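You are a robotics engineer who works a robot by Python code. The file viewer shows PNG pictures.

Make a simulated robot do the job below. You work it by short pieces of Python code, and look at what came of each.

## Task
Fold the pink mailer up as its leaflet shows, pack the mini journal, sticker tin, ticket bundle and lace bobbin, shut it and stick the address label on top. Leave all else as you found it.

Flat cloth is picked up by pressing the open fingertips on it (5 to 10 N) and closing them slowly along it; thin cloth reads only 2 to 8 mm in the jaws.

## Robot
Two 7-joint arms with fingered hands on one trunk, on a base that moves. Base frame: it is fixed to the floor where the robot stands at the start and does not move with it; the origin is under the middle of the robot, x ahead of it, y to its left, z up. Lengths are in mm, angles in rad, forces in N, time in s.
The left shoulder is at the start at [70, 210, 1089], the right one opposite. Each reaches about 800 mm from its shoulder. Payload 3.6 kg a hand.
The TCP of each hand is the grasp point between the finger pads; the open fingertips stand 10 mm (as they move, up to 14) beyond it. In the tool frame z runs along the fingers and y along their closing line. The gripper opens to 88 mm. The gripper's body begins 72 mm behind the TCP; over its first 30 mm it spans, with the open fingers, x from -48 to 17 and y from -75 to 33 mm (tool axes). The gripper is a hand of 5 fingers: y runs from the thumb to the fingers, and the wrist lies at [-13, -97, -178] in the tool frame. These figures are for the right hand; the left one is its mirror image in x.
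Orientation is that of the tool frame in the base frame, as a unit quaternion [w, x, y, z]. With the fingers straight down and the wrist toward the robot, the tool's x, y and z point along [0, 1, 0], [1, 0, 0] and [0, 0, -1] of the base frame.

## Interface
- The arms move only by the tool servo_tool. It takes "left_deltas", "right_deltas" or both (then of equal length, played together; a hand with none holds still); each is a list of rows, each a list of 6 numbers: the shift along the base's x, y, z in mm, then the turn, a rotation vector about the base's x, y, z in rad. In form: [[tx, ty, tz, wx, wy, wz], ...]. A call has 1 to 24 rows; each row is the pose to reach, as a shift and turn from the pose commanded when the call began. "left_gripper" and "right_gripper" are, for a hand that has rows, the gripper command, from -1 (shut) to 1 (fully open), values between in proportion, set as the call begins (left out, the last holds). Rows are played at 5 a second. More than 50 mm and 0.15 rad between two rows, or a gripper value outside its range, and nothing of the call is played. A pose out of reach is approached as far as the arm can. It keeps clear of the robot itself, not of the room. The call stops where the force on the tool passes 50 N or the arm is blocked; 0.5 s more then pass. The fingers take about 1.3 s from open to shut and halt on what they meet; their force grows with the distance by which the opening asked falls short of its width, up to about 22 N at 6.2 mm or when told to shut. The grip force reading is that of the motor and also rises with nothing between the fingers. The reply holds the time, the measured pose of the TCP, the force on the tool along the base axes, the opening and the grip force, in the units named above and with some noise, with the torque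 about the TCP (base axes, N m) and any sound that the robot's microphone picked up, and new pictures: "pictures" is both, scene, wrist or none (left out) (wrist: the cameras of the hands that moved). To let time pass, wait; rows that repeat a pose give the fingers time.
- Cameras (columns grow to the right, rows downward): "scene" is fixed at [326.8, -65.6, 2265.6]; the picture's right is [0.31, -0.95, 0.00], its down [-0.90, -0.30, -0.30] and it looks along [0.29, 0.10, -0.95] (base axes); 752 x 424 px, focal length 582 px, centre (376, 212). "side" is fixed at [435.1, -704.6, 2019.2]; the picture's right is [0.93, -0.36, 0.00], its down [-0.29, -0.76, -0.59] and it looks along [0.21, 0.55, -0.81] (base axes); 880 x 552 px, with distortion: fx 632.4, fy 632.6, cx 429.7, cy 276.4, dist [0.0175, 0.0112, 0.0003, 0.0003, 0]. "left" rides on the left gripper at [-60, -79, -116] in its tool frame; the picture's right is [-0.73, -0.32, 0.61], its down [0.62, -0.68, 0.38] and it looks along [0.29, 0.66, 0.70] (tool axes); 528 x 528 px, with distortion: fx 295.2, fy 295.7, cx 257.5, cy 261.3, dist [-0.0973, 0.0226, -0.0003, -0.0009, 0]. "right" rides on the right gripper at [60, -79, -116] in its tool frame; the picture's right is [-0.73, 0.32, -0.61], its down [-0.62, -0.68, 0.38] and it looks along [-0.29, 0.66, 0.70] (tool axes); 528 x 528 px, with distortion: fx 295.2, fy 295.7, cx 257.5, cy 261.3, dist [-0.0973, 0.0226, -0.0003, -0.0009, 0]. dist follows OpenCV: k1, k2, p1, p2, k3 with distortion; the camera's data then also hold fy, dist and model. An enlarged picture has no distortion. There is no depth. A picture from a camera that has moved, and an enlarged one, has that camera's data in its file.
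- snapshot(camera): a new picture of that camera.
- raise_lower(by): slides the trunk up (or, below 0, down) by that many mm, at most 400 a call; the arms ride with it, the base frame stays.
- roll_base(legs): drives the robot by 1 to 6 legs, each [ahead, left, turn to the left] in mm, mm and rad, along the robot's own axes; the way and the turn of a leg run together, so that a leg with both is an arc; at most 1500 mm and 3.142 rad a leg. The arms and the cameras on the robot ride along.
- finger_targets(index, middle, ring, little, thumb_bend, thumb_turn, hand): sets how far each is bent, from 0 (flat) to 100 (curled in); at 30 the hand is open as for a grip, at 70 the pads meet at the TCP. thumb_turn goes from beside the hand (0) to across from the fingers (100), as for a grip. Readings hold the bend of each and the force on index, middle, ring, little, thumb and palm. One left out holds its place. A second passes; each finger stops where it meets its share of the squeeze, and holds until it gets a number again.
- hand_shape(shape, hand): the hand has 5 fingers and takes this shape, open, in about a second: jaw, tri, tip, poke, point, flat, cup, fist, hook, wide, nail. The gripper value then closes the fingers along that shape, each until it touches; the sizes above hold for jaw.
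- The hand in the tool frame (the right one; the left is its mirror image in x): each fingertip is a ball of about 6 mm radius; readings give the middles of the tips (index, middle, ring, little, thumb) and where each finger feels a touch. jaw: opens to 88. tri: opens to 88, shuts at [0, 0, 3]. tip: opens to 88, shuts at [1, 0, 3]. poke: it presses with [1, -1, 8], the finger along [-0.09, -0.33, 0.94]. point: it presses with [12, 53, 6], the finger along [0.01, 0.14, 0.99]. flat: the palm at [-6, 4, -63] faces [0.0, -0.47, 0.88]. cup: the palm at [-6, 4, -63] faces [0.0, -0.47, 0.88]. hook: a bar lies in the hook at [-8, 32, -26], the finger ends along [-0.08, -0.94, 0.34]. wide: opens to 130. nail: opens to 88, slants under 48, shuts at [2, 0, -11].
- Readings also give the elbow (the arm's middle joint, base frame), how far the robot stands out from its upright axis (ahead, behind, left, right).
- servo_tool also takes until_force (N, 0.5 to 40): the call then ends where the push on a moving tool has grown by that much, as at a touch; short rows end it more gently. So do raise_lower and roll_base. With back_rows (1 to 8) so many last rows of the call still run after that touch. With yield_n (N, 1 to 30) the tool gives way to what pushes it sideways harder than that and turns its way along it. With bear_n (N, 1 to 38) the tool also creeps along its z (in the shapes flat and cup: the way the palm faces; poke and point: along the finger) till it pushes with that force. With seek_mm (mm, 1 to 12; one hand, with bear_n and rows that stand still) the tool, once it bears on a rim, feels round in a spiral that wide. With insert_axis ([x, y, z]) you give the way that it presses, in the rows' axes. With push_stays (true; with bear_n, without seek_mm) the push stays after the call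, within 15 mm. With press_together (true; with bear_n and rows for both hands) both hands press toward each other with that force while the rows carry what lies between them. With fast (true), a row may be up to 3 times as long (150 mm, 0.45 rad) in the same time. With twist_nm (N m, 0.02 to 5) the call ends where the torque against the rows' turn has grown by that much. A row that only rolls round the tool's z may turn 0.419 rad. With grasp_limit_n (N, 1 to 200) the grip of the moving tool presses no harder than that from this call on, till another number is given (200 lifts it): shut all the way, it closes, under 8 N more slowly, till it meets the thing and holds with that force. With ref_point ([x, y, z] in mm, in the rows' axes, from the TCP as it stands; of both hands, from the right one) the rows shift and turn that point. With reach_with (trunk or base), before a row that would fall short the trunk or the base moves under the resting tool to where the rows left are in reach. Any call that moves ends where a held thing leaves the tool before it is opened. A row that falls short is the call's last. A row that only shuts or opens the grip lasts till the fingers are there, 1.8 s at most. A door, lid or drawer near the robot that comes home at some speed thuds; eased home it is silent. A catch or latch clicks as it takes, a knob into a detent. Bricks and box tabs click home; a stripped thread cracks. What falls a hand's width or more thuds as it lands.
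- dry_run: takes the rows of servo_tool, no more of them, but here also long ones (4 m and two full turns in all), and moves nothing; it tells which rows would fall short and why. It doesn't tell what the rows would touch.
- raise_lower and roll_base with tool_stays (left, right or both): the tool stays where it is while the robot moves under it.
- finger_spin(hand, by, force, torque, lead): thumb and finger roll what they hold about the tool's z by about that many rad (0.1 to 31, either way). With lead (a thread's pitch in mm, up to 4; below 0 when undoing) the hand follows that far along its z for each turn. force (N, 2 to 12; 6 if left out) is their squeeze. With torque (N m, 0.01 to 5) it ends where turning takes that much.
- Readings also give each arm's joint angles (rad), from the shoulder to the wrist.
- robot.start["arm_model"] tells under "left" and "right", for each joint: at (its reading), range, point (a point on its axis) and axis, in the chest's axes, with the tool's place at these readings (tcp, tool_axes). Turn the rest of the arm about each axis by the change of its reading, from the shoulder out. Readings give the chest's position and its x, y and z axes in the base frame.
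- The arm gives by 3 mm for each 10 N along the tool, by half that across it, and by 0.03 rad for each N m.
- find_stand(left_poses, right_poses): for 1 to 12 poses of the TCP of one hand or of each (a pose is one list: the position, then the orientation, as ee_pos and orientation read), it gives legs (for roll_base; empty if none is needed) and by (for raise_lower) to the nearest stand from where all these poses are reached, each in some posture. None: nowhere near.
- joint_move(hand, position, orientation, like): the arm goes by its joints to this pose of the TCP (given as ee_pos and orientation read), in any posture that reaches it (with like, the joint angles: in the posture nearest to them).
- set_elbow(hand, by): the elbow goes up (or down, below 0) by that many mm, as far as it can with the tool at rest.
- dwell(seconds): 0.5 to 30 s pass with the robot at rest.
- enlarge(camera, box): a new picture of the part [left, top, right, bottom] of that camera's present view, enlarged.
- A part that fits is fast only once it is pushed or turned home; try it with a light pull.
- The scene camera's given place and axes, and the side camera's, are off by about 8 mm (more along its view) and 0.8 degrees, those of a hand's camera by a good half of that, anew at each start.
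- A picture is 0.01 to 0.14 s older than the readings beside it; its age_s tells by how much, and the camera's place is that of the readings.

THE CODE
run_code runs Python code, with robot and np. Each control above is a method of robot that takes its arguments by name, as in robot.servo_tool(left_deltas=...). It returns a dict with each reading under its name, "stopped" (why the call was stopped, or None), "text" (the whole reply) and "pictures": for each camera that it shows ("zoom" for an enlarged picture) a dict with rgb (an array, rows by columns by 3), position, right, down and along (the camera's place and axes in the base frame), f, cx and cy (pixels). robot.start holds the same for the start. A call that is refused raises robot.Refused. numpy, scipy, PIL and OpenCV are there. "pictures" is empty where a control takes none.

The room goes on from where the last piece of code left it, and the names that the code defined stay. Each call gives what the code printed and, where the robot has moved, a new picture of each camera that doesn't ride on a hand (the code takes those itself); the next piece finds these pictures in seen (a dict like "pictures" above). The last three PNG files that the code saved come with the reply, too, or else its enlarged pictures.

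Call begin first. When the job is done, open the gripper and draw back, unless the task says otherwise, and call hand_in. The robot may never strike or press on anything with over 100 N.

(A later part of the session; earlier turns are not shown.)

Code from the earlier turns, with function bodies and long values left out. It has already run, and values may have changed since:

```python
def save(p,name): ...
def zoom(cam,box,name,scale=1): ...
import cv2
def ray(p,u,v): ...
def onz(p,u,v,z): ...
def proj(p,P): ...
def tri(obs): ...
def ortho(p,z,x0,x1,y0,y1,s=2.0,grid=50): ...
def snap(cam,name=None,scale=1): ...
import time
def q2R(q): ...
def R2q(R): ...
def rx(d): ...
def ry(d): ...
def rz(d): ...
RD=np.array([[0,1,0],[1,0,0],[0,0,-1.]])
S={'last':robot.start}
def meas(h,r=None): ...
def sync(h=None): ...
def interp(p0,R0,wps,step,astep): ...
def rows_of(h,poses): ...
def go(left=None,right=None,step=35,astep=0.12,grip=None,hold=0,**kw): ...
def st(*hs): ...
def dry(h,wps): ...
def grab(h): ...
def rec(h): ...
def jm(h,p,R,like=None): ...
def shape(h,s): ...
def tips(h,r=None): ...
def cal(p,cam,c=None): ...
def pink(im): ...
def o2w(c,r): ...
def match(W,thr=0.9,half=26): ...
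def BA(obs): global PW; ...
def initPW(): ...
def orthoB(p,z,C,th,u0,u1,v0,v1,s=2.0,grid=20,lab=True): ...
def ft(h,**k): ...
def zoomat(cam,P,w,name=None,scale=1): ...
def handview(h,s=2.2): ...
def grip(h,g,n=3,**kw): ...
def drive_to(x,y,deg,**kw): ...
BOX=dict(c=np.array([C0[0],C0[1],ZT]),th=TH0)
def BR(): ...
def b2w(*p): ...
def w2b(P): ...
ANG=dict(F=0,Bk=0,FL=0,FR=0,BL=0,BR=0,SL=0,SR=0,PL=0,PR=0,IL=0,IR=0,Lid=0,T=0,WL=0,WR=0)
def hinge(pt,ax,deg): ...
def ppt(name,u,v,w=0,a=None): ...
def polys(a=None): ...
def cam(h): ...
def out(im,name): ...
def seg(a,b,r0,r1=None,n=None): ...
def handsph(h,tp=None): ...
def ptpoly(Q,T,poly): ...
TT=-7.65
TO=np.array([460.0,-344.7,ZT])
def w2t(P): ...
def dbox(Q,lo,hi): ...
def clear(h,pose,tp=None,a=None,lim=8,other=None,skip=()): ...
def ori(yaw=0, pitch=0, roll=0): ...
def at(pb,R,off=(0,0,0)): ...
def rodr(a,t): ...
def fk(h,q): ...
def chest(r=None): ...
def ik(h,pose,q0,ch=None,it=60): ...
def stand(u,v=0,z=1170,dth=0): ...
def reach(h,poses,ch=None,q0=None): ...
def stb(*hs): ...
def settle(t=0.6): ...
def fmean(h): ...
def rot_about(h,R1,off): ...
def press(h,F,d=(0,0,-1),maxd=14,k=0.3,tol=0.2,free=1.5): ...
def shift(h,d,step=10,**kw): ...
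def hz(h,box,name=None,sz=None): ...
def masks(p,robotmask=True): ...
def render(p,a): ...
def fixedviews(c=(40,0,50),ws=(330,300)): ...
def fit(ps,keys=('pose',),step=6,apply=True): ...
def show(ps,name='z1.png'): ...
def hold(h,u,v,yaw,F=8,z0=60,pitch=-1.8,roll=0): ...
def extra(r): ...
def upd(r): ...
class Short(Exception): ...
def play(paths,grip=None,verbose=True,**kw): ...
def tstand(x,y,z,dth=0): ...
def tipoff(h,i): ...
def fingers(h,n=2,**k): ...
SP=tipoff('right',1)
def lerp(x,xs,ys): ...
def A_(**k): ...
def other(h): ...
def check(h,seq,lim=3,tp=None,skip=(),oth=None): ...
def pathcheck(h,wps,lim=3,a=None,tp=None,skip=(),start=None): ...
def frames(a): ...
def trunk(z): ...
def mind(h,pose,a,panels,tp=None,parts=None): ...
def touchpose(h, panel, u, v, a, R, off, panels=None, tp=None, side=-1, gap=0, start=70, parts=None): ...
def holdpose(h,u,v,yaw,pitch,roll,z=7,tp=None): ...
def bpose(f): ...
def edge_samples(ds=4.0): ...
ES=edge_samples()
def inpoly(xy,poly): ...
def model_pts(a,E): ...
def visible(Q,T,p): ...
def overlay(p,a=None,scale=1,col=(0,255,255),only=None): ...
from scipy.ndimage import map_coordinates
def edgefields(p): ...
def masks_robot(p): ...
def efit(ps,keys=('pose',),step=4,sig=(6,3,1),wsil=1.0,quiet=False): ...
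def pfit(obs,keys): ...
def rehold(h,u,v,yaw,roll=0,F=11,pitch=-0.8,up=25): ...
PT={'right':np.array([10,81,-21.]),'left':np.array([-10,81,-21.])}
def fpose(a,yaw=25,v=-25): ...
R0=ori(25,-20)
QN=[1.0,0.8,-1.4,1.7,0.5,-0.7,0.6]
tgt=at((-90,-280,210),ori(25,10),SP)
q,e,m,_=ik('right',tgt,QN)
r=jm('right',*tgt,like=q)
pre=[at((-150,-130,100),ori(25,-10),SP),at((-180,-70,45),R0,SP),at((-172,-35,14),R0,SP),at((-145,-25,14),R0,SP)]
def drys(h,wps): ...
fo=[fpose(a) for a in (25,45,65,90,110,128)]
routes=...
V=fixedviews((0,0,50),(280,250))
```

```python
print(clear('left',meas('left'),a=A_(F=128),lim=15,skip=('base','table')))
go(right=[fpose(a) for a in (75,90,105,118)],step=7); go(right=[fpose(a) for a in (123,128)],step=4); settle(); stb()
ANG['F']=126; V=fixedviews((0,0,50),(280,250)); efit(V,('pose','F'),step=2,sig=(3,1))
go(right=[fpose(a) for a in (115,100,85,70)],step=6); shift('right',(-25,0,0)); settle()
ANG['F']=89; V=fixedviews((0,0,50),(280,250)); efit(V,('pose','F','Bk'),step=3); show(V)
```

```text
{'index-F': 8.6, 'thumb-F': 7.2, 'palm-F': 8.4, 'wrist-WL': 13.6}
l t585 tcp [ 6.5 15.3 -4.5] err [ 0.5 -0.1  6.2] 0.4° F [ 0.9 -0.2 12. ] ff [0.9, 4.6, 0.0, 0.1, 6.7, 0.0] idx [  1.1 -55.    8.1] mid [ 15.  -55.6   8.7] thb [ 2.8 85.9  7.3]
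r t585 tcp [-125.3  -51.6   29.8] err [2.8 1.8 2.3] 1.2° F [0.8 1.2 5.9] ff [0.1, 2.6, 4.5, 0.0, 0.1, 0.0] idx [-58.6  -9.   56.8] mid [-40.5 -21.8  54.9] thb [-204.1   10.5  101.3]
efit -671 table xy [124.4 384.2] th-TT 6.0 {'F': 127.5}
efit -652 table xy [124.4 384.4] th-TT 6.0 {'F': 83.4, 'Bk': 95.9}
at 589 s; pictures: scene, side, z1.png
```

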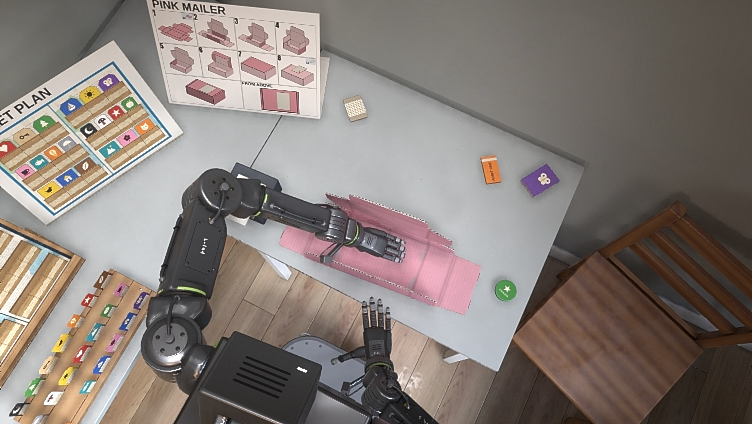

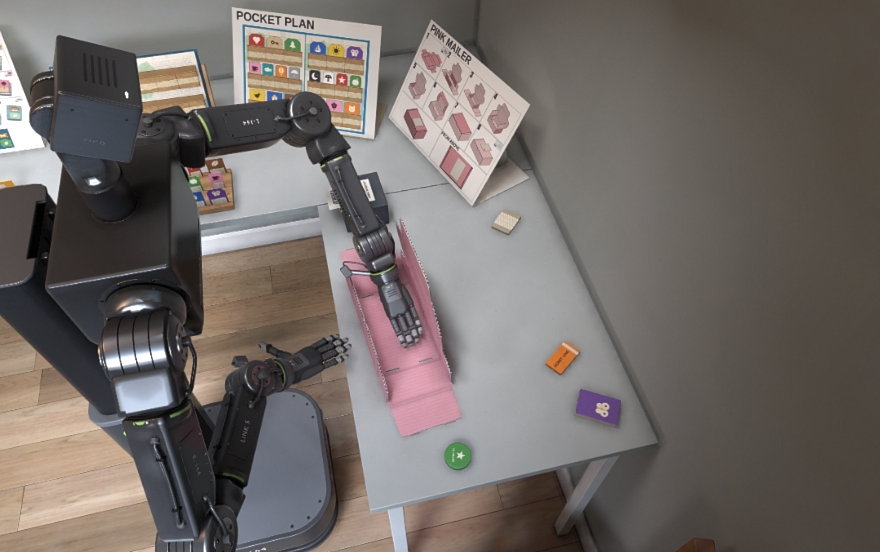

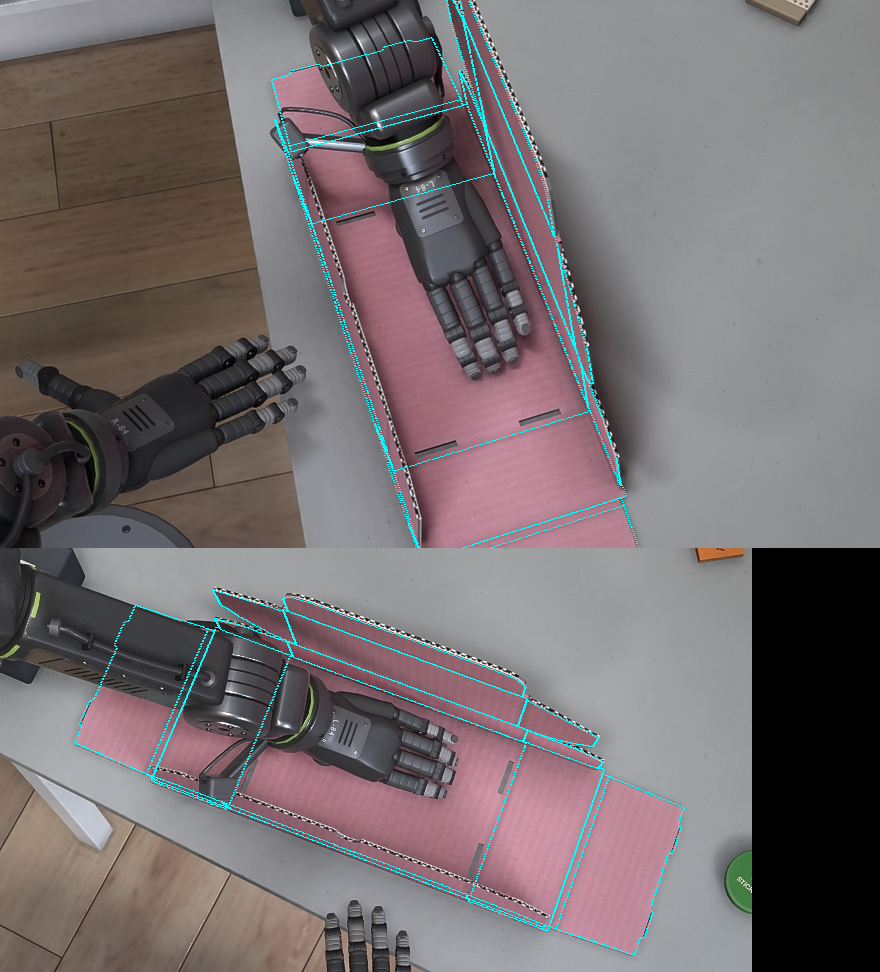

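```python
def dashfield(p):
    im=np.asarray(p['rgb']).astype('float32'); g=im[...,1]; pk,_=masks(p)
    near=cv2.blur((pk>0.5).astype('float32'),(13,13))>0.15
    mx=cv2.dilate(g,np.ones((5,5))); mn=cv2.erode(g,np.ones((5,5))); med=cv2.medianBlur(g.astype('uint8'),11).astype('float32')
    d=np.clip((mx-med-12)/30,0,1)*np.clip((med-mn-12)/30,0,1)*near*masks_robot(p)
    return d.astype('float32')
def edgefields(p):
    pk,valid=masks(p); g=np.log(np.asarray(p['rgb']).astype('float32')+15); F={}
    near=cv2.dilate((pk>0.5).astype('uint8'),np.ones((9,9),'uint8')).astype('float32')
    g=cv2.GaussianBlur(g,(0,0),1.1); gx=cv2.Sobel(g,cv2.CV_32F,1,0)/8; gy=cv2.Sobel(g,cv2.CV_32F,0,1)/8
    J=np.stack([(gx*gx).sum(-1),(gx*gy).sum(-1),(gy*gy).sum(-1)],-1); m=J[...,0]+J[...,2]
    J*=(near*masks_robot(p)/(m+0.0009))[...,None]; d=dashfield(p)
    J=np.dstack([J,d])
    for s in (6,3,1): F[s]=cv2.GaussianBlur(J,(0,0),s)*(s**0.7)
    return F,pk,valid
def efit(ps,keys=('pose',),step=3,sig=(3,1),wsil=1.0,quiet=False,scan=14):
    Fs=[edgefields(p) for p in ps]; c0=BOX['c'].copy(); t0=BOX['th']; a0=dict(ANG); ks=[k for k in keys if k!='pose']; hp='pose' in keys
    def setx(x):
        a=dict(a0); i=0
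        if hp: BOX['c']=c0+[x[0]*.5,x[1]*.5,0]; BOX['th']=t0+x[2]*0.2; i=3
        for j,k in enumerate(ks): a[k]=a0[k]+x[i+j]
        return a
    def f(x,s):
        a=setx(x); Q,D,T=model_pts(a,ES); W=b2w(Q); W2=b2w(Q+D); c=0
        for p,(F,pk,valid) in zip(ps,Fs):
            v=visible(Q,T,p); uv=proj(p,W[v]); d=proj(p,W2[v])-uv; ln=np.linalg.norm(d,axis=1)+1e-6; d/=ln[:,None]
            J=[map_coordinates(F[s][...,i],[uv[:,1],uv[:,0]],order=1,cval=0) for i in range(4)]
            nn=J[0]*d[:,1]**2-2*J[1]*d[:,0]*d[:,1]+J[2]*d[:,0]**2; tt=J[0]+J[2]-nn
            key=(np.round(uv[:,0]/6).astype(int)*4099+np.round(uv[:,1]/6).astype(int)); _,inv,cnt=np.unique(key,return_inverse=True,return_counts=True)
            c-=float(((np.maximum(nn-tt,0)+1.2*J[3])*np.minimum(ln,2.5)/cnt[inv]).sum())
            if wsil: c+=wsil*float((np.abs(render(p,a)-pk)*valid).sum())/(12*s)
        return c
    n=len(ks)+3*hp; x=np.zeros(n)
    def local(x,s):
        best=f(x,s); stp=step*min(1,s/3)
        while stp>0.15*s+0.1:
            imp=False
            for i in range(n):
                for sg in (1,-1):
                    moved=False
                    while True:
                        y=x.copy(); y[i]+=sg*stp; c=f(y,s)
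                        if c<best-1e-6: x,best,imp,moved=y,c,True,True
                        else: break
                    if moved: break
            if not imp: stp/=2
        return x,best
    if scan:
        for i in range(3*hp,n):
            g=np.arange(-scan,scan+.1,2.0); cs=[]
            for t in g: y=x.copy(); y[i]=t; cs.append(f(y,3))
            x[i]=g[int(np.argmin(cs))]
    for s in sig: x,best=local(x,s)
    ANG.update(setx(x))
    if not quiet: print('efit %.0f'%best,'table xy',np.round(w2t(BOX['c'])[:2],1),'th-TT %.1f'%(BOX['th']-TT),{k:round(float(ANG[k]),1) for k in ks})
ANG['F']=89; t=time.time(); efit(V,('pose','F','Bk')); print(time.time()-t); show(V)
```

```text
efit -303 table xy [124.4 384.3] th-TT 6.0 {'F': 93.0, 'Bk': 95.9}
2.6120569705963135
at 589 s; pictures: z1.png
```

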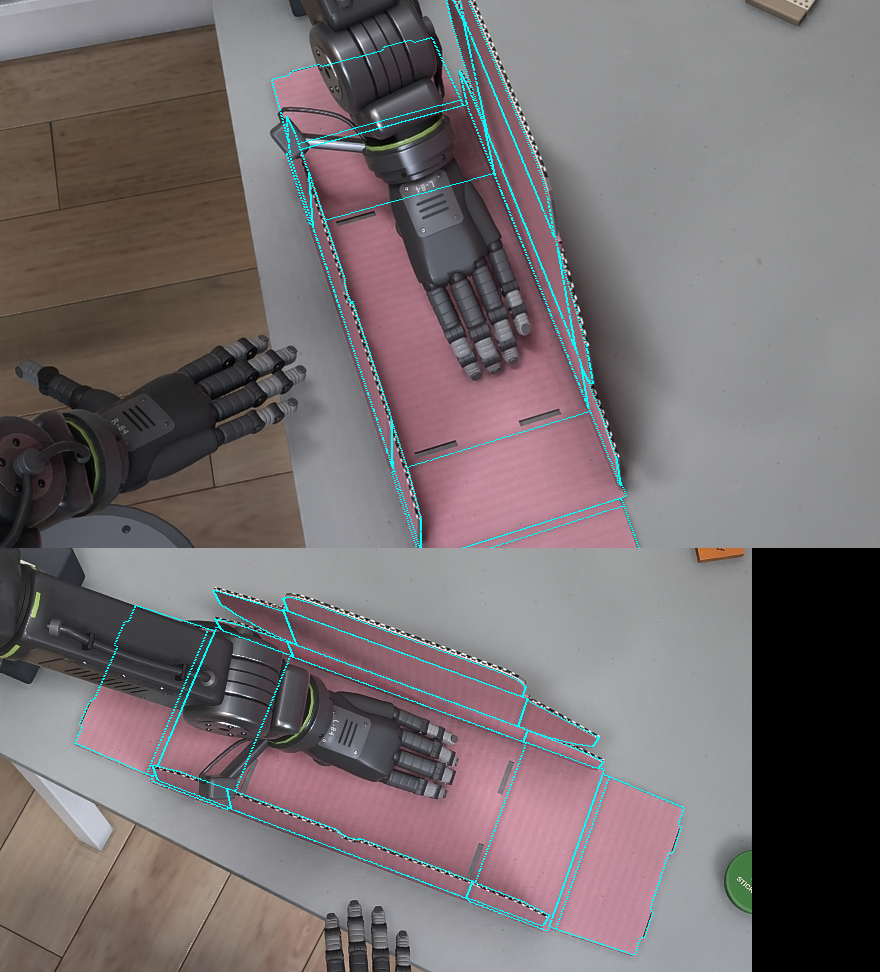

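```python
rehold('left',0,35,-88,9,F=11,up=15)
go(right=[at((-170,-100,60),ori(20,-10),SP),at((-150,-215,60),ori(35,0),SP)],step=22)
def pointer(h):
    shape(h,'point'); settle(); ft(h,index=0); settle(); PT[h]=tipoff(h,0); print(S['last'][h+'_fingertips'],S['last']['%s_joint angles'%h])
pointer('right')
def earpose(h,name,f,r=47,z=30,pitch=8,yaws=None):
    s=1 if name[1]=='L' else -1; front=name[0]=='F'
    ya=yaws or ([45,70,85] if front else [95,80,70])
    R=ori(-s*float(lerp(f,[0,70,130],ya)),pitch); a=A_(**{name:f})
    return touchpose(h,name,(-1 if front else 1)*(71.5+z),s*(105.5+r),a,R,PT[h],start=40,parts=['index'])
for n in ('FR','BR'):
    print(n); check('right',[(f,earpose('right',n,f),A_(**{n:f})) for f in (-12,0,30,60,90,110,130)],lim=9)
```

```text
l t600 tcp [ 1.4 35.8 -7.5] err [1.4 0.8 2. ] 0.2° F [ 0.3  1.1 10.1] ff [0.9, 4.0, 0.0, 0.0, 5.3, 0.0] idx [ -3.4 -36.3   4.6] mid [ 11.2 -35.1   5.5] thb [ -3.3 106.9   3.7]
[[10.4, 79.7, -21.2], [-7.7, -6.2, -47.9], [-22.0, -8.4, -52.3], [-30.6, -7.3, -54.4], [15.6, 25.7, -22.8]] [0.0, 1.585, -1.072, 2.334, -0.052, -0.34, 1.016]
FR
-12 ik 0 0.4 {'index-FR': 0.0}
0 ik 0 0.43 {'index-FR': 0.0}
30 ik 0 0.6 {'index-FR': 0.0}
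60 ik 0 0.55 {'index-FR': 0.0}
90 ik 0 0.5 {'index-FR': 0.0}
110 ik 0 0.49 {'index-FR': 0.0}
130 ik 0 0.48 {'index-FR': 0.0}
BR
-12 ik 0 0.14 {'index-BR': 0.0}
0 ik 0 0.2 {'index-BR': -0.0}
30 ik 0 0.34 {'index-BR': -0.0}
60 ik 0 0.45 {'index-BR': -0.0}
90 ik 0 0.53 {'index-BR': 0.0}
110 ik 0 0.55 {'index-BR': -0.0}
130 ik 0 0.57 {'index-BR': -0.0, 'little-WR': 7.6, 'palm-WR': 9.0}
at 607 s; pictures: scene, side
```

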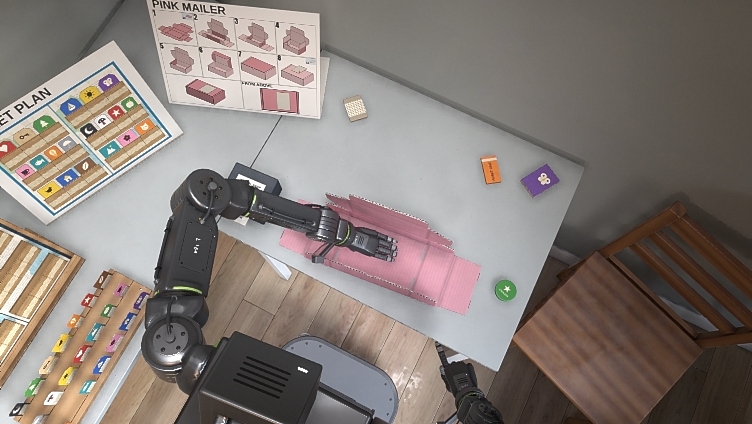

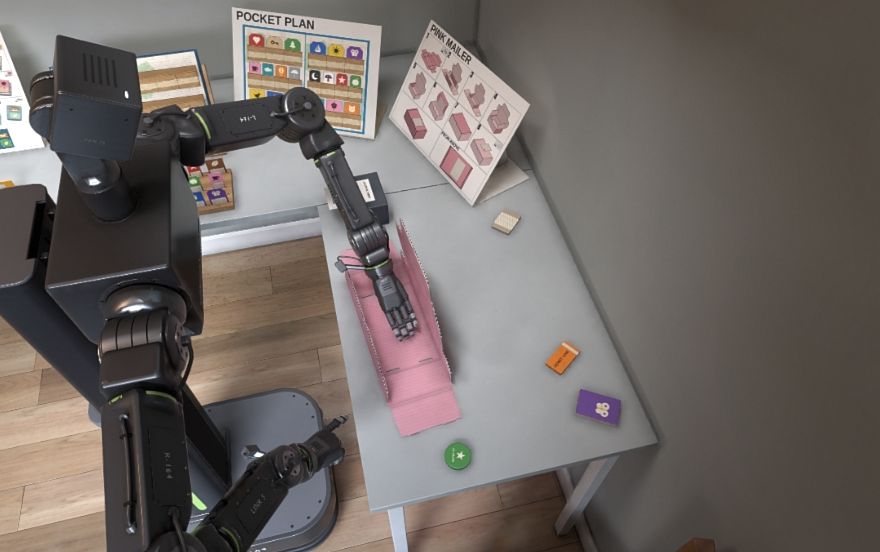

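```python
def foldear(h,n,f0,f1,back=60,**k):
    wp=[earpose(h,n,f,**k) for f in np.arange(f0,f1,15)]+[earpose(h,n,f1,**k)]
    d=drys(h,wp); assert d.startswith('every'),d
    go(**{h:wp},step=7); settle(); stb(h)
    ANG[n]=f1; V=fixedviews((0,(1 if n[1]=='L' else -1)*90,40),(200,180)); efit(V,(n,),scan=10)
    go(**{h:[earpose(h,n,f,**k) for f in np.arange(f1-15,back-1,-15)]},step=7); settle()
    ANG[n]=f1-37; V=fixedviews((0,(1 if n[1]=='L' else -1)*90,40),(200,180)); efit(V,(n,'F','Bk'),scan=20); return V
e0=earpose('right','FR',-15); print(pathcheck('right',[e0],lim=5))
go(right=e0,step=15)
V=foldear('right','FR',0,132); show(V)
```

```text
{}
r t616 tcp [ -27.6 -163.3   18.5] err [-0.3 -1.8 -0.2] 0.5° F [0.7 0.  0.2] ff [0.5, 0.1, 0.0, 0.0, 0.1, 0.0] idx [-27.8 -81.9  27. ] mid [ -19.5 -163.7   66.7] thb [ -40.4 -133.5   37.7]
efit 191 table xy [124.4 384.3] th-TT 6.0 {'FR': 130.2}
efit -254 table xy [124.4 384.3] th-TT 6.0 {'FR': 93.8, 'F': 83.5, 'Bk': 95.7}
at 620 s; pictures: scene, side, z1.png
```

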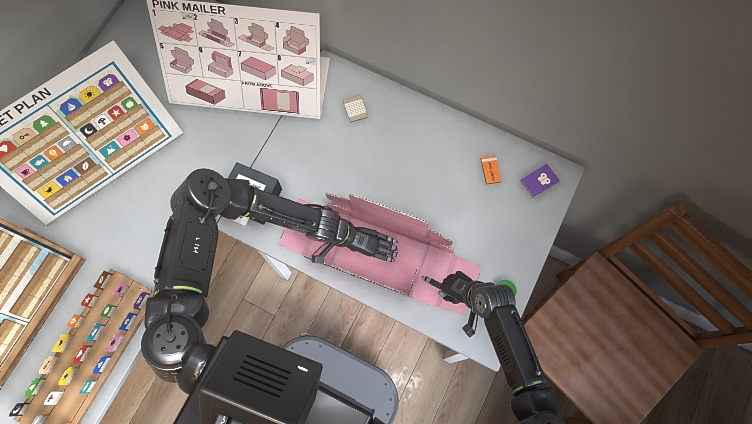

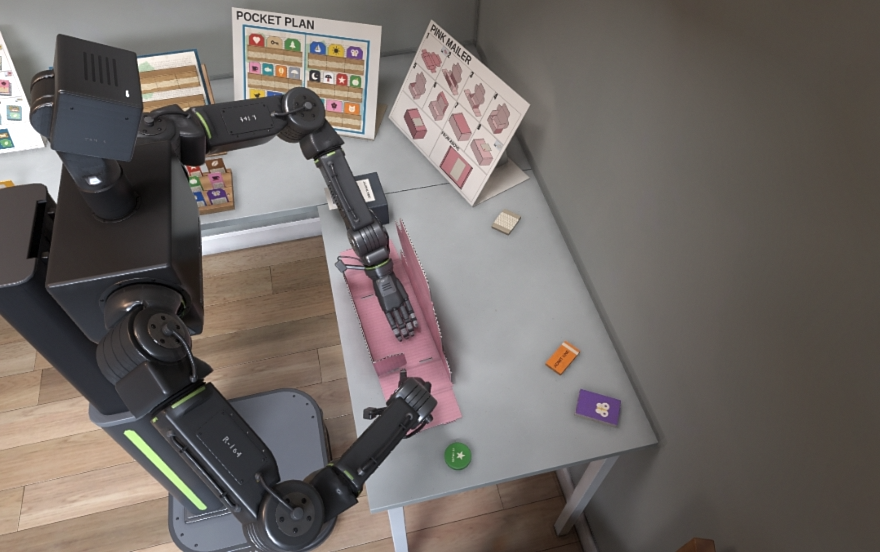

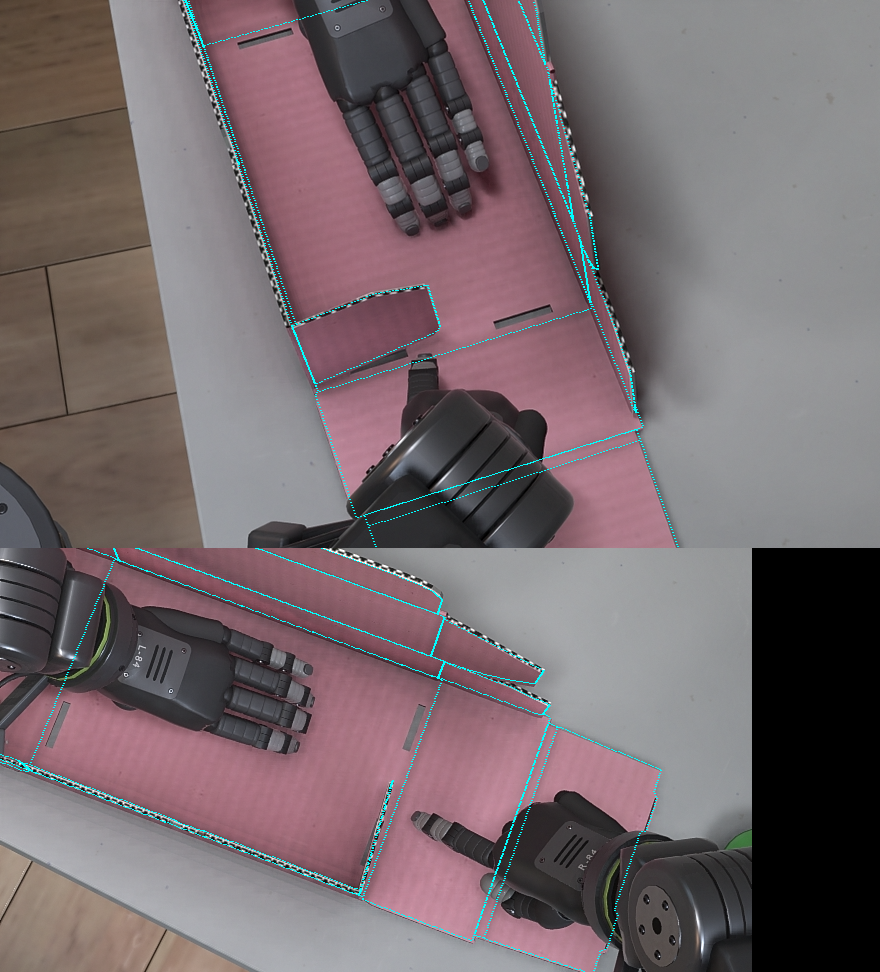

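```python
h='right'; wp=[at((0,-200,40),ori(75,8),PT[h]),at((95,-200,40),ori(90,8),PT[h]),earpose(h,'BR',-15)]
print(drys(h,wp),pathcheck(h,wp,lim=8))
go(right=wp,step=15)
V=foldear('right','BR',0,132); show(V)
```

```text
right hand would fall short: row 2 (row 2: the arm is stretched; short by 4.0 mm and 0.0 rad; another posture of the arm reaches the last pose; with reach_with the robot looks for a place from which the rows are in reach) {}
r t634 tcp [  11.7 -161.1   16.1] err [ 1.6 -0.5 -0.6] 0.2° F [-0.9 -0.7  0.4] ff [0.5, 0.0, 0.0, 0.0, 0.0, 0.0] idx [ 23.8 -84.1  20.3] mid [  19.3 -163.2   64.4] thb [   7.  -128.8   35.1]
efit 3096 table xy [124.4 384.3] th-TT 6.0 {'BR': 142.0}
efit 364 table xy [124.4 384.3] th-TT 6.0 {'BR': 101.5, 'F': 81.2, 'Bk': 84.2}
at 637 s; pictures: scene, side, z1.png
```

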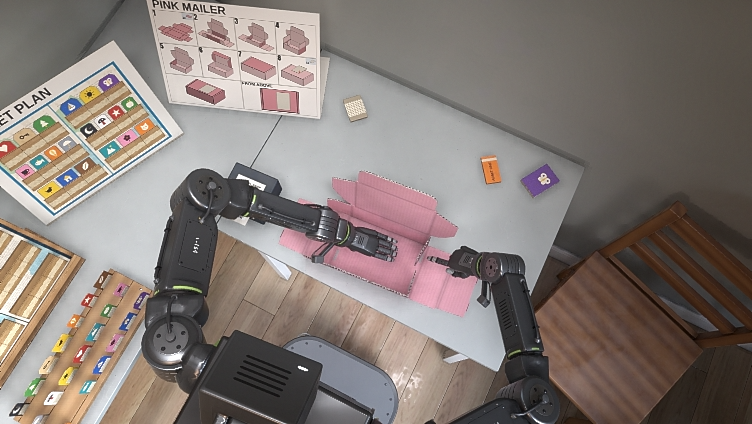

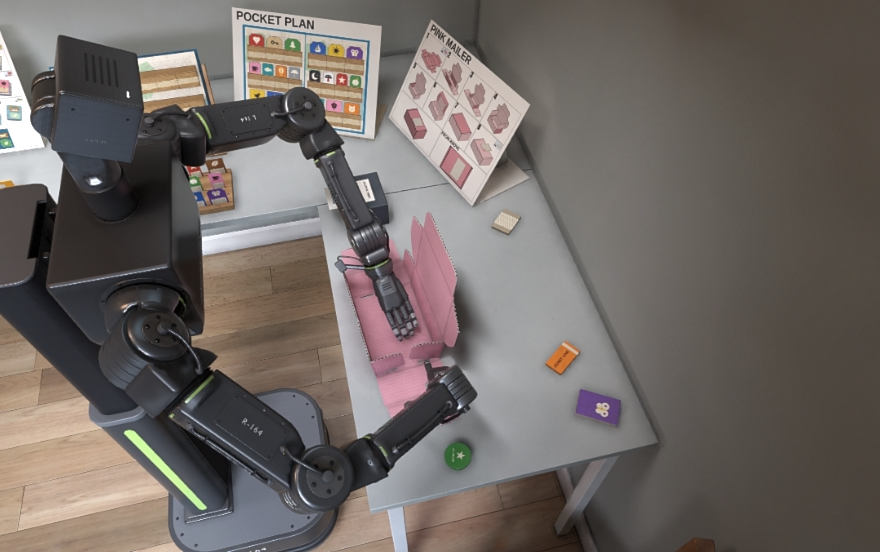

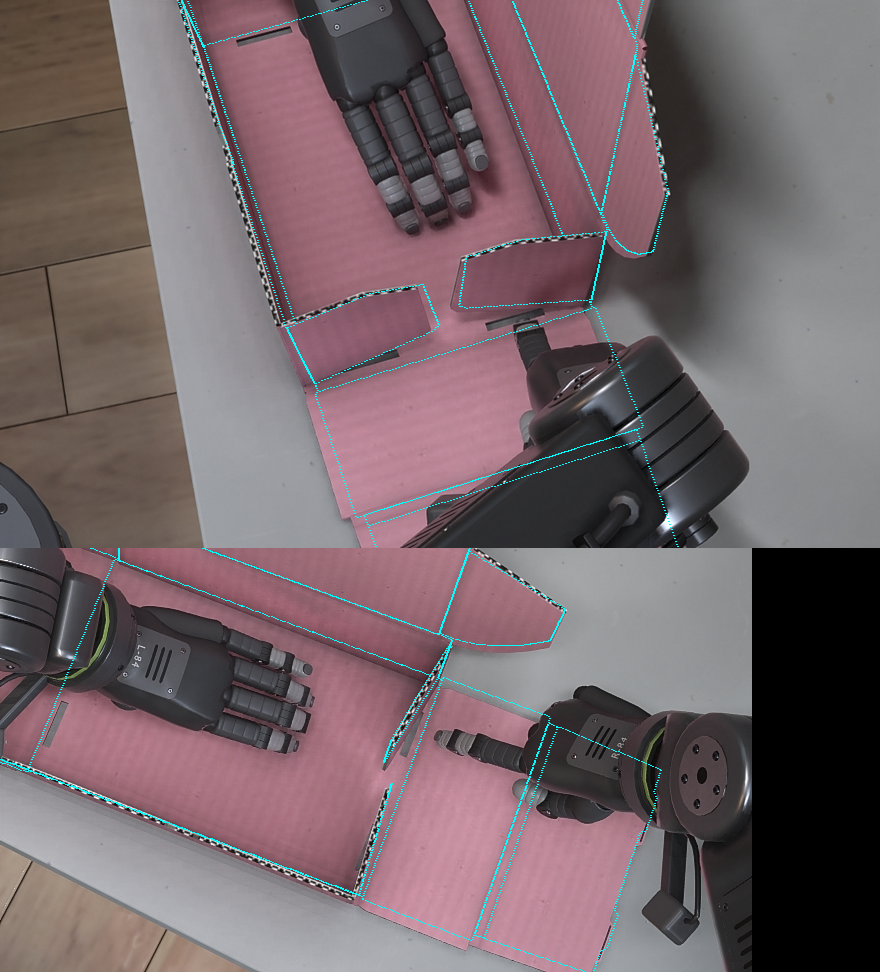

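```python
go(right=at((0,-200,110),ori(70,8),PT['right']),step=15); settle()
V=fixedviews((20,0,70),(290,260)); efit(V,('pose',),scan=0); efit(V,('pose','F','Bk','FR','BR','Lid','WR'),scan=8); show(V); stb()
```

```text
efit 131 table xy [125.1 384.7] th-TT 4.9 {}
efit -610 table xy [122.2 383.7] th-TT 4.8 {'F': 83.5, 'Bk': 84.2, 'FR': 95.8, 'BR': 103.8, 'Lid': -2.0, 'WR': 3.5}
l t640 tcp [ 3.  35.8 -4.8] err [1.5 0.3 4.7] 0.4° F [0.2 1.4 9.7] ff [0.4, 5.0, 0.0, 0.0, 4.0, 0.0] idx [ -0.2 -34.6   6.6] mid [ 14.2 -33.8   9.3] thb [ -4.3 106.6   6. ]
r t640 tcp [  -9.2 -282.5   99.6] err [ 0.9 -2.2 -0.5] 0.5° F [-0.  -0.1  0.4] ff [0.0, 0.0, 0.0, 0.0, 0.0, 0.0] idx [   7.5 -200.4  108.9] mid [  -1.5 -284.2  147.9] thb [ -14.8 -250.3  118.5]
at 640 s; pictures: scene, side, z1.png
```

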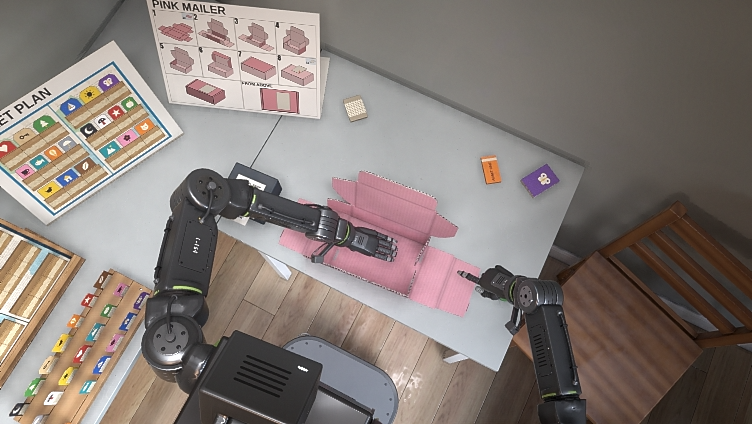

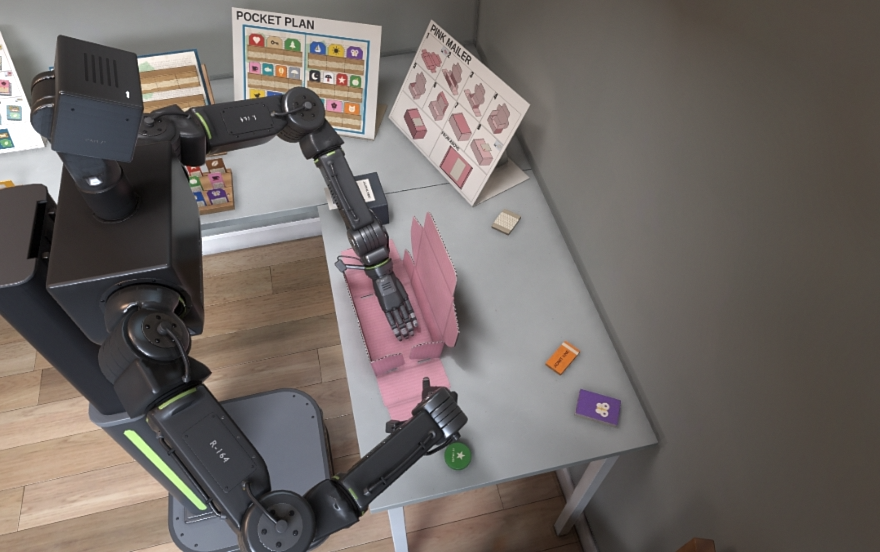

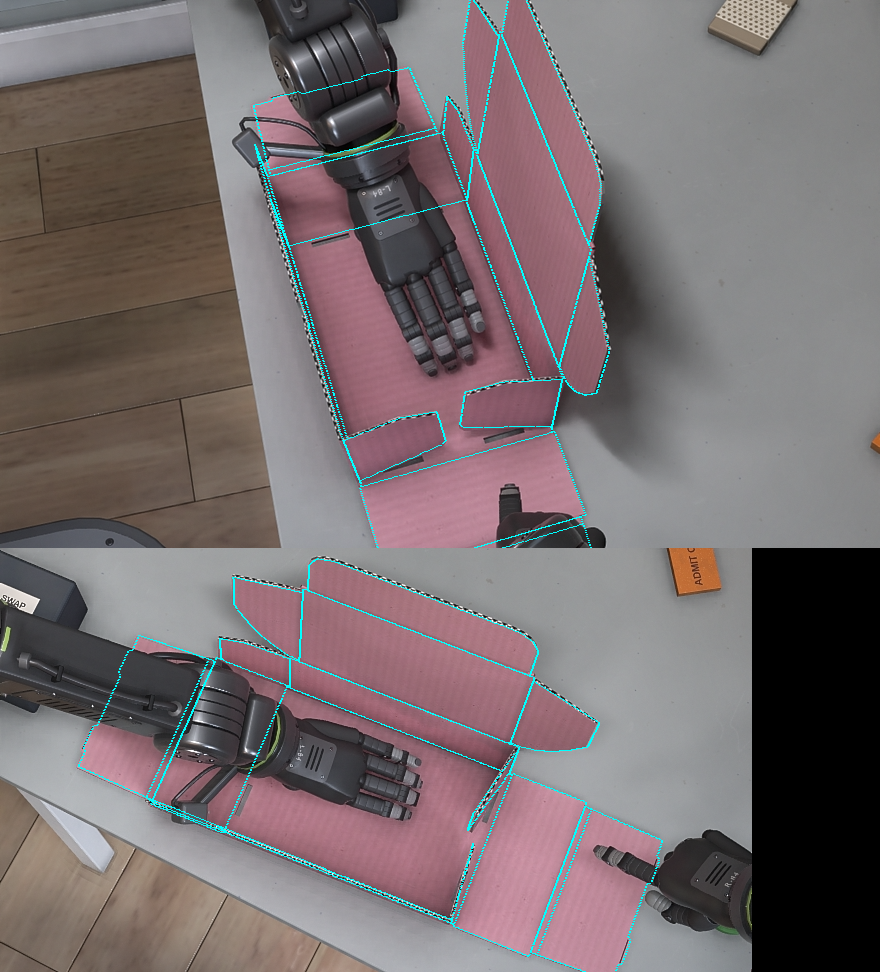

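```python
wp=[holdpose('left',0,35,-88,-0.8,9,z=105),at((-20,240,130),ori(-70,8))]
print(pathcheck('left',wp[1:],lim=8,start=wp[0])); go(left=wp,step=15)
shape('right','jaw'); settle(); pointer('left')
hp=lambda z: holdpose('right',0,-15,88,-1.8,-6,z=z)
wp=[hp(110),hp(13)]; print(drys('right',wp),pathcheck('right',wp,lim=12,skip=('base','table')))
for n in ('FL','BL'):
    print(n); check('left',[(f,earpose('left',n,f),A_(**{n:f})) for f in (-12,0,30,60,90,110,130)],lim=9,oth=(hp(7),S['last']['right_fingertips']))
```

```text
{}
[[-10.1, 83.3, -21.7], [7.6, -6.5, -47.5], [21.1, -8.6, -52.8], [31.5, -9.7, -55.5], [-14.7, 25.7, -23.0]] [1.663, 1.232, -2.128, 2.007, 1.641, -0.667, -0.49]
every row is in reach {}
FL
-12 ik 0 0.26 {'index-FL': 0.0}
0 ik 0 0.28 {'index-FL': 0.0}
30 ik 0 0.41 {'index-FL': -0.0}
60 ik 0 0.54 {'index-FL': -0.0}
90 ik 0 0.64 {'index-FL': -0.0}
110 ik 0 0.63 {'index-FL': 0.0}
130 ik 0 0.58 {'index-FL': -0.0}
BL
-12 ik 0 0.34 {'index-BL': 0.0}
0 ik 0 0.35 {'index-BL': 0.1}
30 ik 0 0.46 {'index-BL': -0.0}
60 ik 0 0.56 {'index-BL': -0.0}
90 ik 0 0.61 {'index-BL': 0.0}
110 ik 0 0.62 {'index-BL': 0.0}
130 ik 0 0.62 {'index-BL': 0.0}
at 652 s; pictures: scene, side
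```

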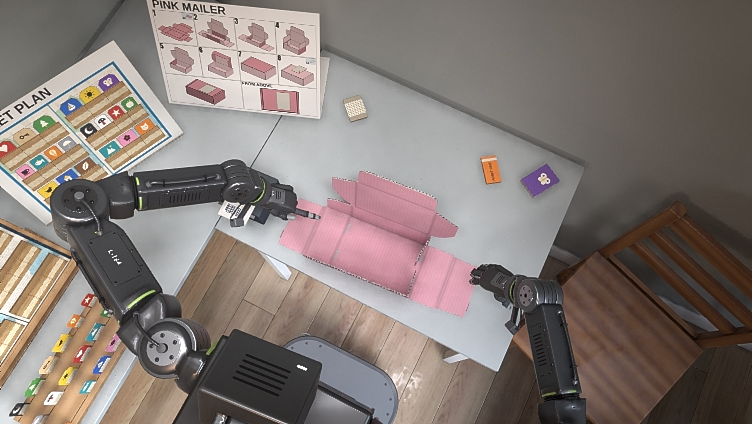

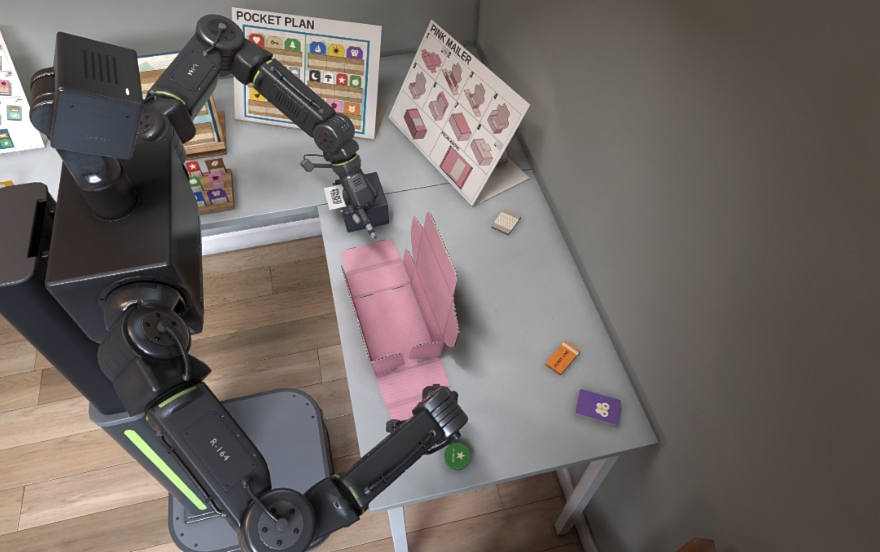

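```python
go(right=hp(110),step=20); go(right=hp(12),step=14); print(press('right',12,tol=0.15)); stb('right')
h='left'; wp=[at((-100,190,110),ori(-45,8),PT[h]),earpose(h,'FL',-18)]
print(drys(h,wp),pathcheck(h,wp,lim=8))
go(left=wp,step=15)
V=foldear('left','FL',0,131); show(V)
```

```text
11.2
r t666 tcp [  2.8 -16.7   9.5] err [ 2.8 -1.7  4.4] 0.1° F [-0.9 -1.7 11.2] ff [0.1, 4.5, 0.0, 0.0, 7.5, 0.0] idx [-0.2 32.9  8.3] mid [13.  32.7  9.2] thb [  0.9 -67.4   7.4]
every row is in reach {}
l t678 tcp [-31.3 165.4  24.7] err [ 1.5 -0.3 -0.5] 0.4° F [ 0.5  0.7 -0.2] ff [1.0, 0.0, 0.0, 0.1, 0.0, 0.1] idx [-35.9  76.3  39.5] mid [-23.6 166.1  72.6] thb [-43.2 135.5  44. ]
efit -334 table xy [122.2 383.7] th-TT 4.8 {'FL': 138.2}
efit -536 table xy [122.2 383.7] th-TT 4.8 {'FL': 95.5, 'F': 83.0, 'Bk': 84.2}
at 683 s; pictures: scene, side, z1.png
```

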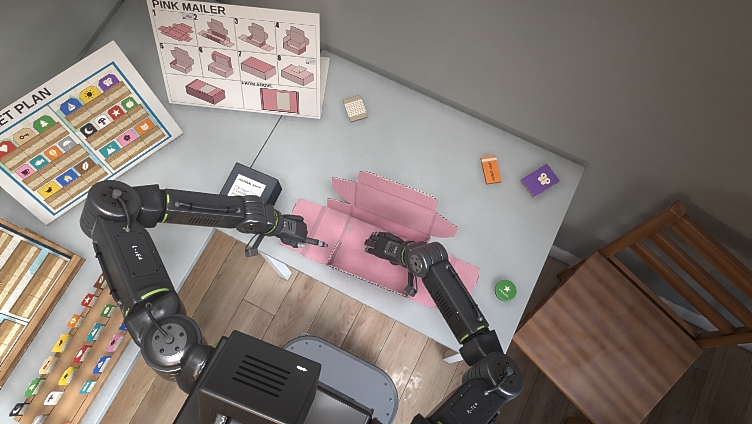

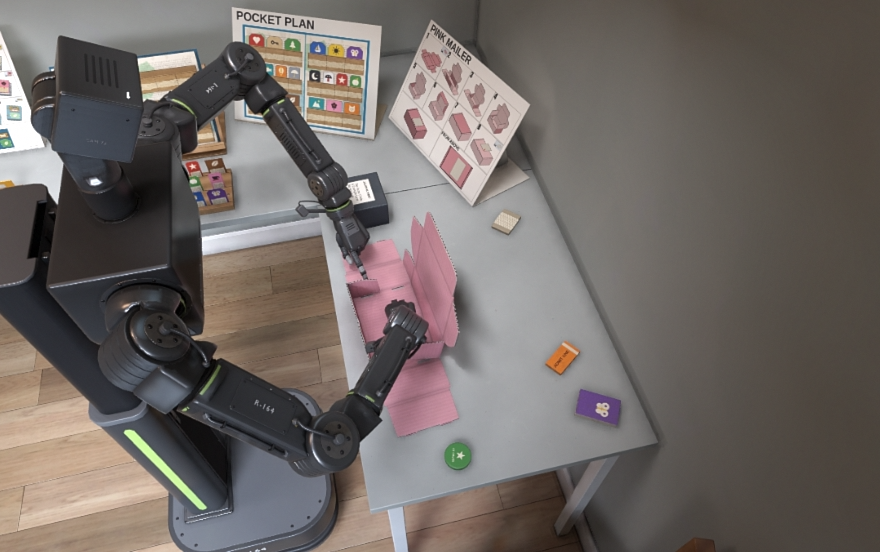

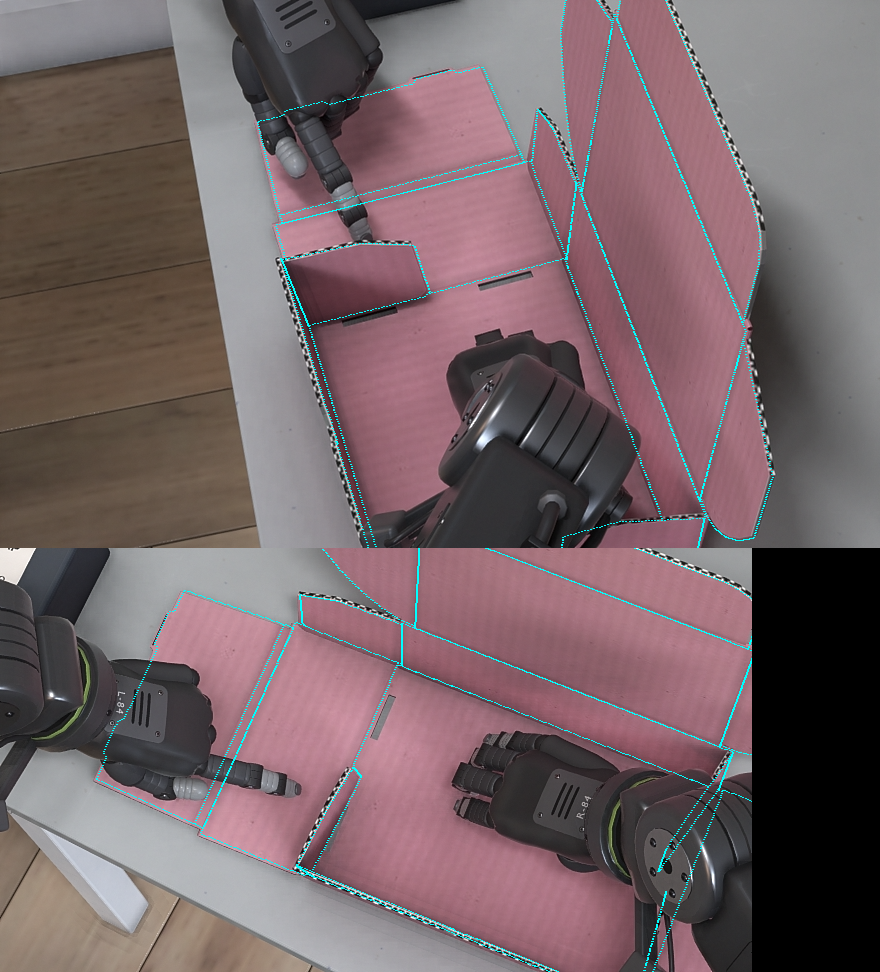

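```python
h='left'; wp=[at((0,185,75),ori(-75,8),PT[h]),at((60,200,70),ori(-85,8),PT[h]),at((100,195,50),ori(-92,8),PT[h]),earpose(h,'BL',-15)]
print(drys(h,wp),pathcheck(h,wp,lim=15))
assert drys(h,wp).startswith('every') and min(pathcheck(h,wp,lim=99).values())>4
go(left=wp,step=15)
V=foldear('left','BL',0,129); show(V)
```

```text
every row is in reach {'middle-disp': 13.0, 'thumb-disp': 10.9}
l t701 tcp [ 16.3 163.   26. ] err [0.1 0.1 1.3] 0.1° F [-1.   0.3  0.5] ff [1.2, 0.1, 0.1, 0.1, 0.0, 0.0] idx [43.2 79.1 40.2] mid [ 23.6 165.3  73.9] thb [ 12.2 131.   45.2]
efit 3558 table xy [122.2 383.7] th-TT 4.8 {'BL': 149.0}
efit -517 table xy [122.2 383.7] th-TT 4.8 {'BL': 100.8, 'F': 83.0, 'Bk': 84.2}
at 707 s; pictures: scene, side, z1.png
```

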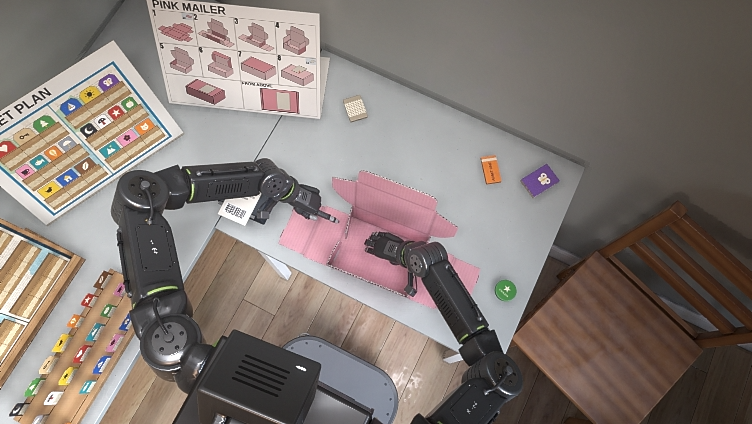

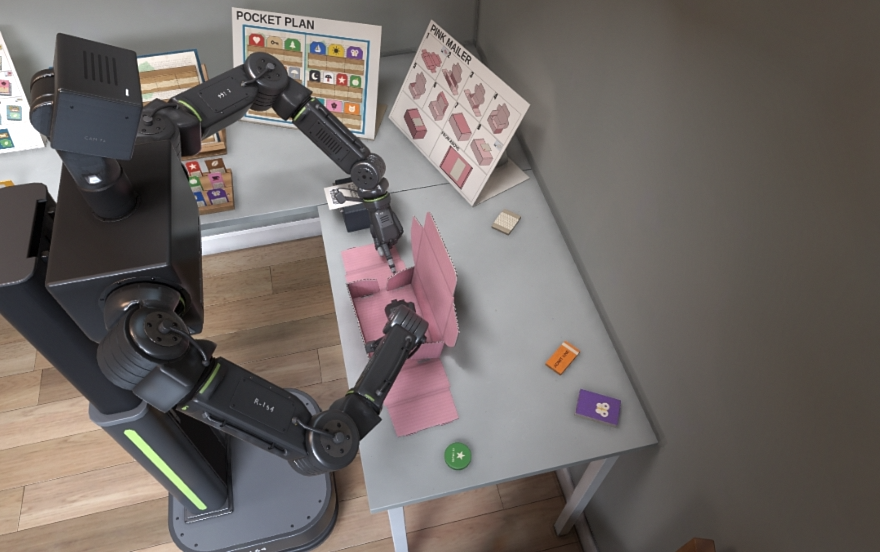

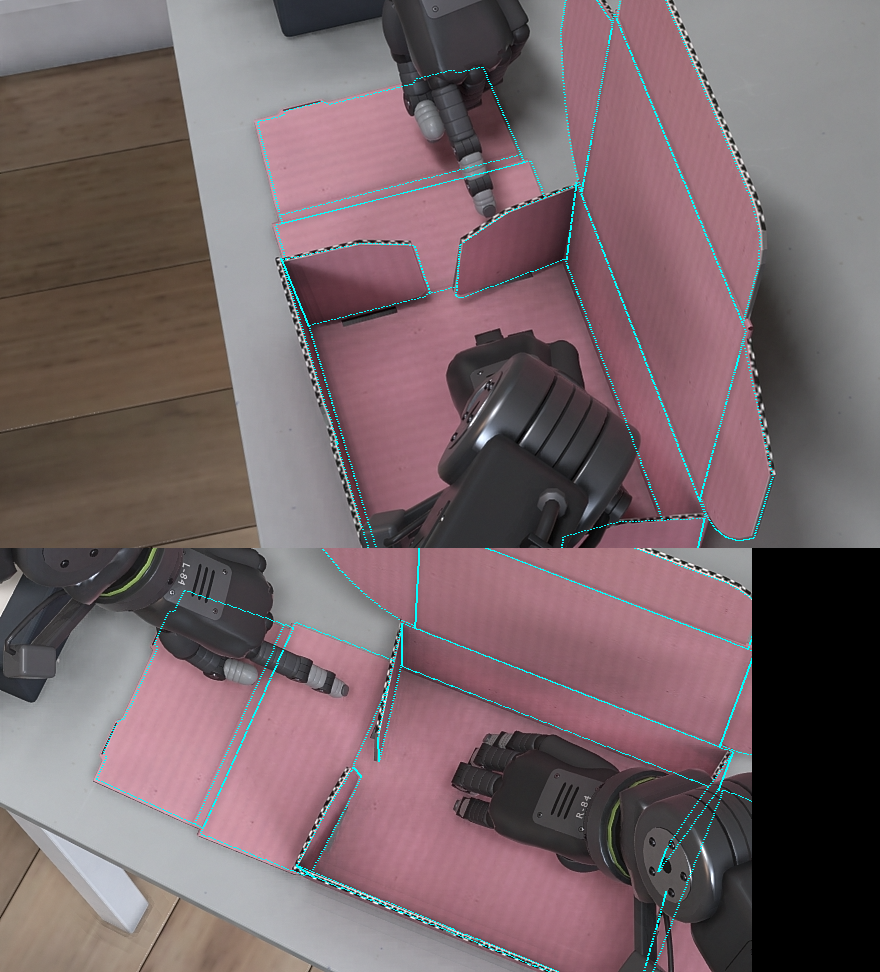

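```python
wp=[at((0,170,110),ori(-70,8),PT['left']),at((-20,200,170),ori(-55,8),PT['left'])]; print(pathcheck('left',wp,lim=8)); go(left=wp,step=15)
def tori(yaw=0,pitch=0,roll=0): return rz(TT)@rz(yaw)@rx(roll)@ry(pitch)@RD
def t2w(x,y,z): return TO+rz(TT)@np.array([x,y,z],float)
shift('right',(0,0,9),step=4)
Rr=tori(87.2,-1.8,5)
c=w2t(BOX['c']); print(c)
p0=(t2w(85,c[1]-3,16),Rr); p1=(t2w(-19,c[1]-3,16),Rr)
print(drys('right',[p0,p1]))
for x in (75,68,64,60): print(x,clear('right',(t2w(x,c[1]-3,16),Rr),lim=7,skip=('base','table')))
go(right=p0,step=8); go(right=p1,step=5); settle(); stb('right')
BOX['c']=t2w(41,c[1],0); BOX['th']=TT+1
V=fixedviews((20,0,60),(340,310)); fit(V,('pose',),step=4); efit(V,('pose','F','Bk'),scan=6); show(V)
```

```text
{}
[122.21 383.65   0.  ]
every row is in reach
75 {}
68 {'thumb-F': 4.1}
64 {'thumb-F': 0.1}
60 {'index-F': 5.9, 'thumb-F': -3.8}
r t720 tcp [-139.9    7.4   17.2] err [ 1.  -1.3  1.2] 0.4° F [ 0.6 -0.1  0.2] ff [0.1, 0.0, 0.0, 0.1, 0.3, 0.0] idx [-138.3   57.1   16.7] mid [-123.9   56.    15.3] thb [-146.8  -43.3   14.5]
fit 17501->11496 table xy [ 46.9 378.9] th-TT -0.5 {}
efit -427 table xy [ 47.5 378.6] th-TT -0.4 {'F': 84.8, 'Bk': 86.7}
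at 721 s; pictures: scene, side, z1.png
```

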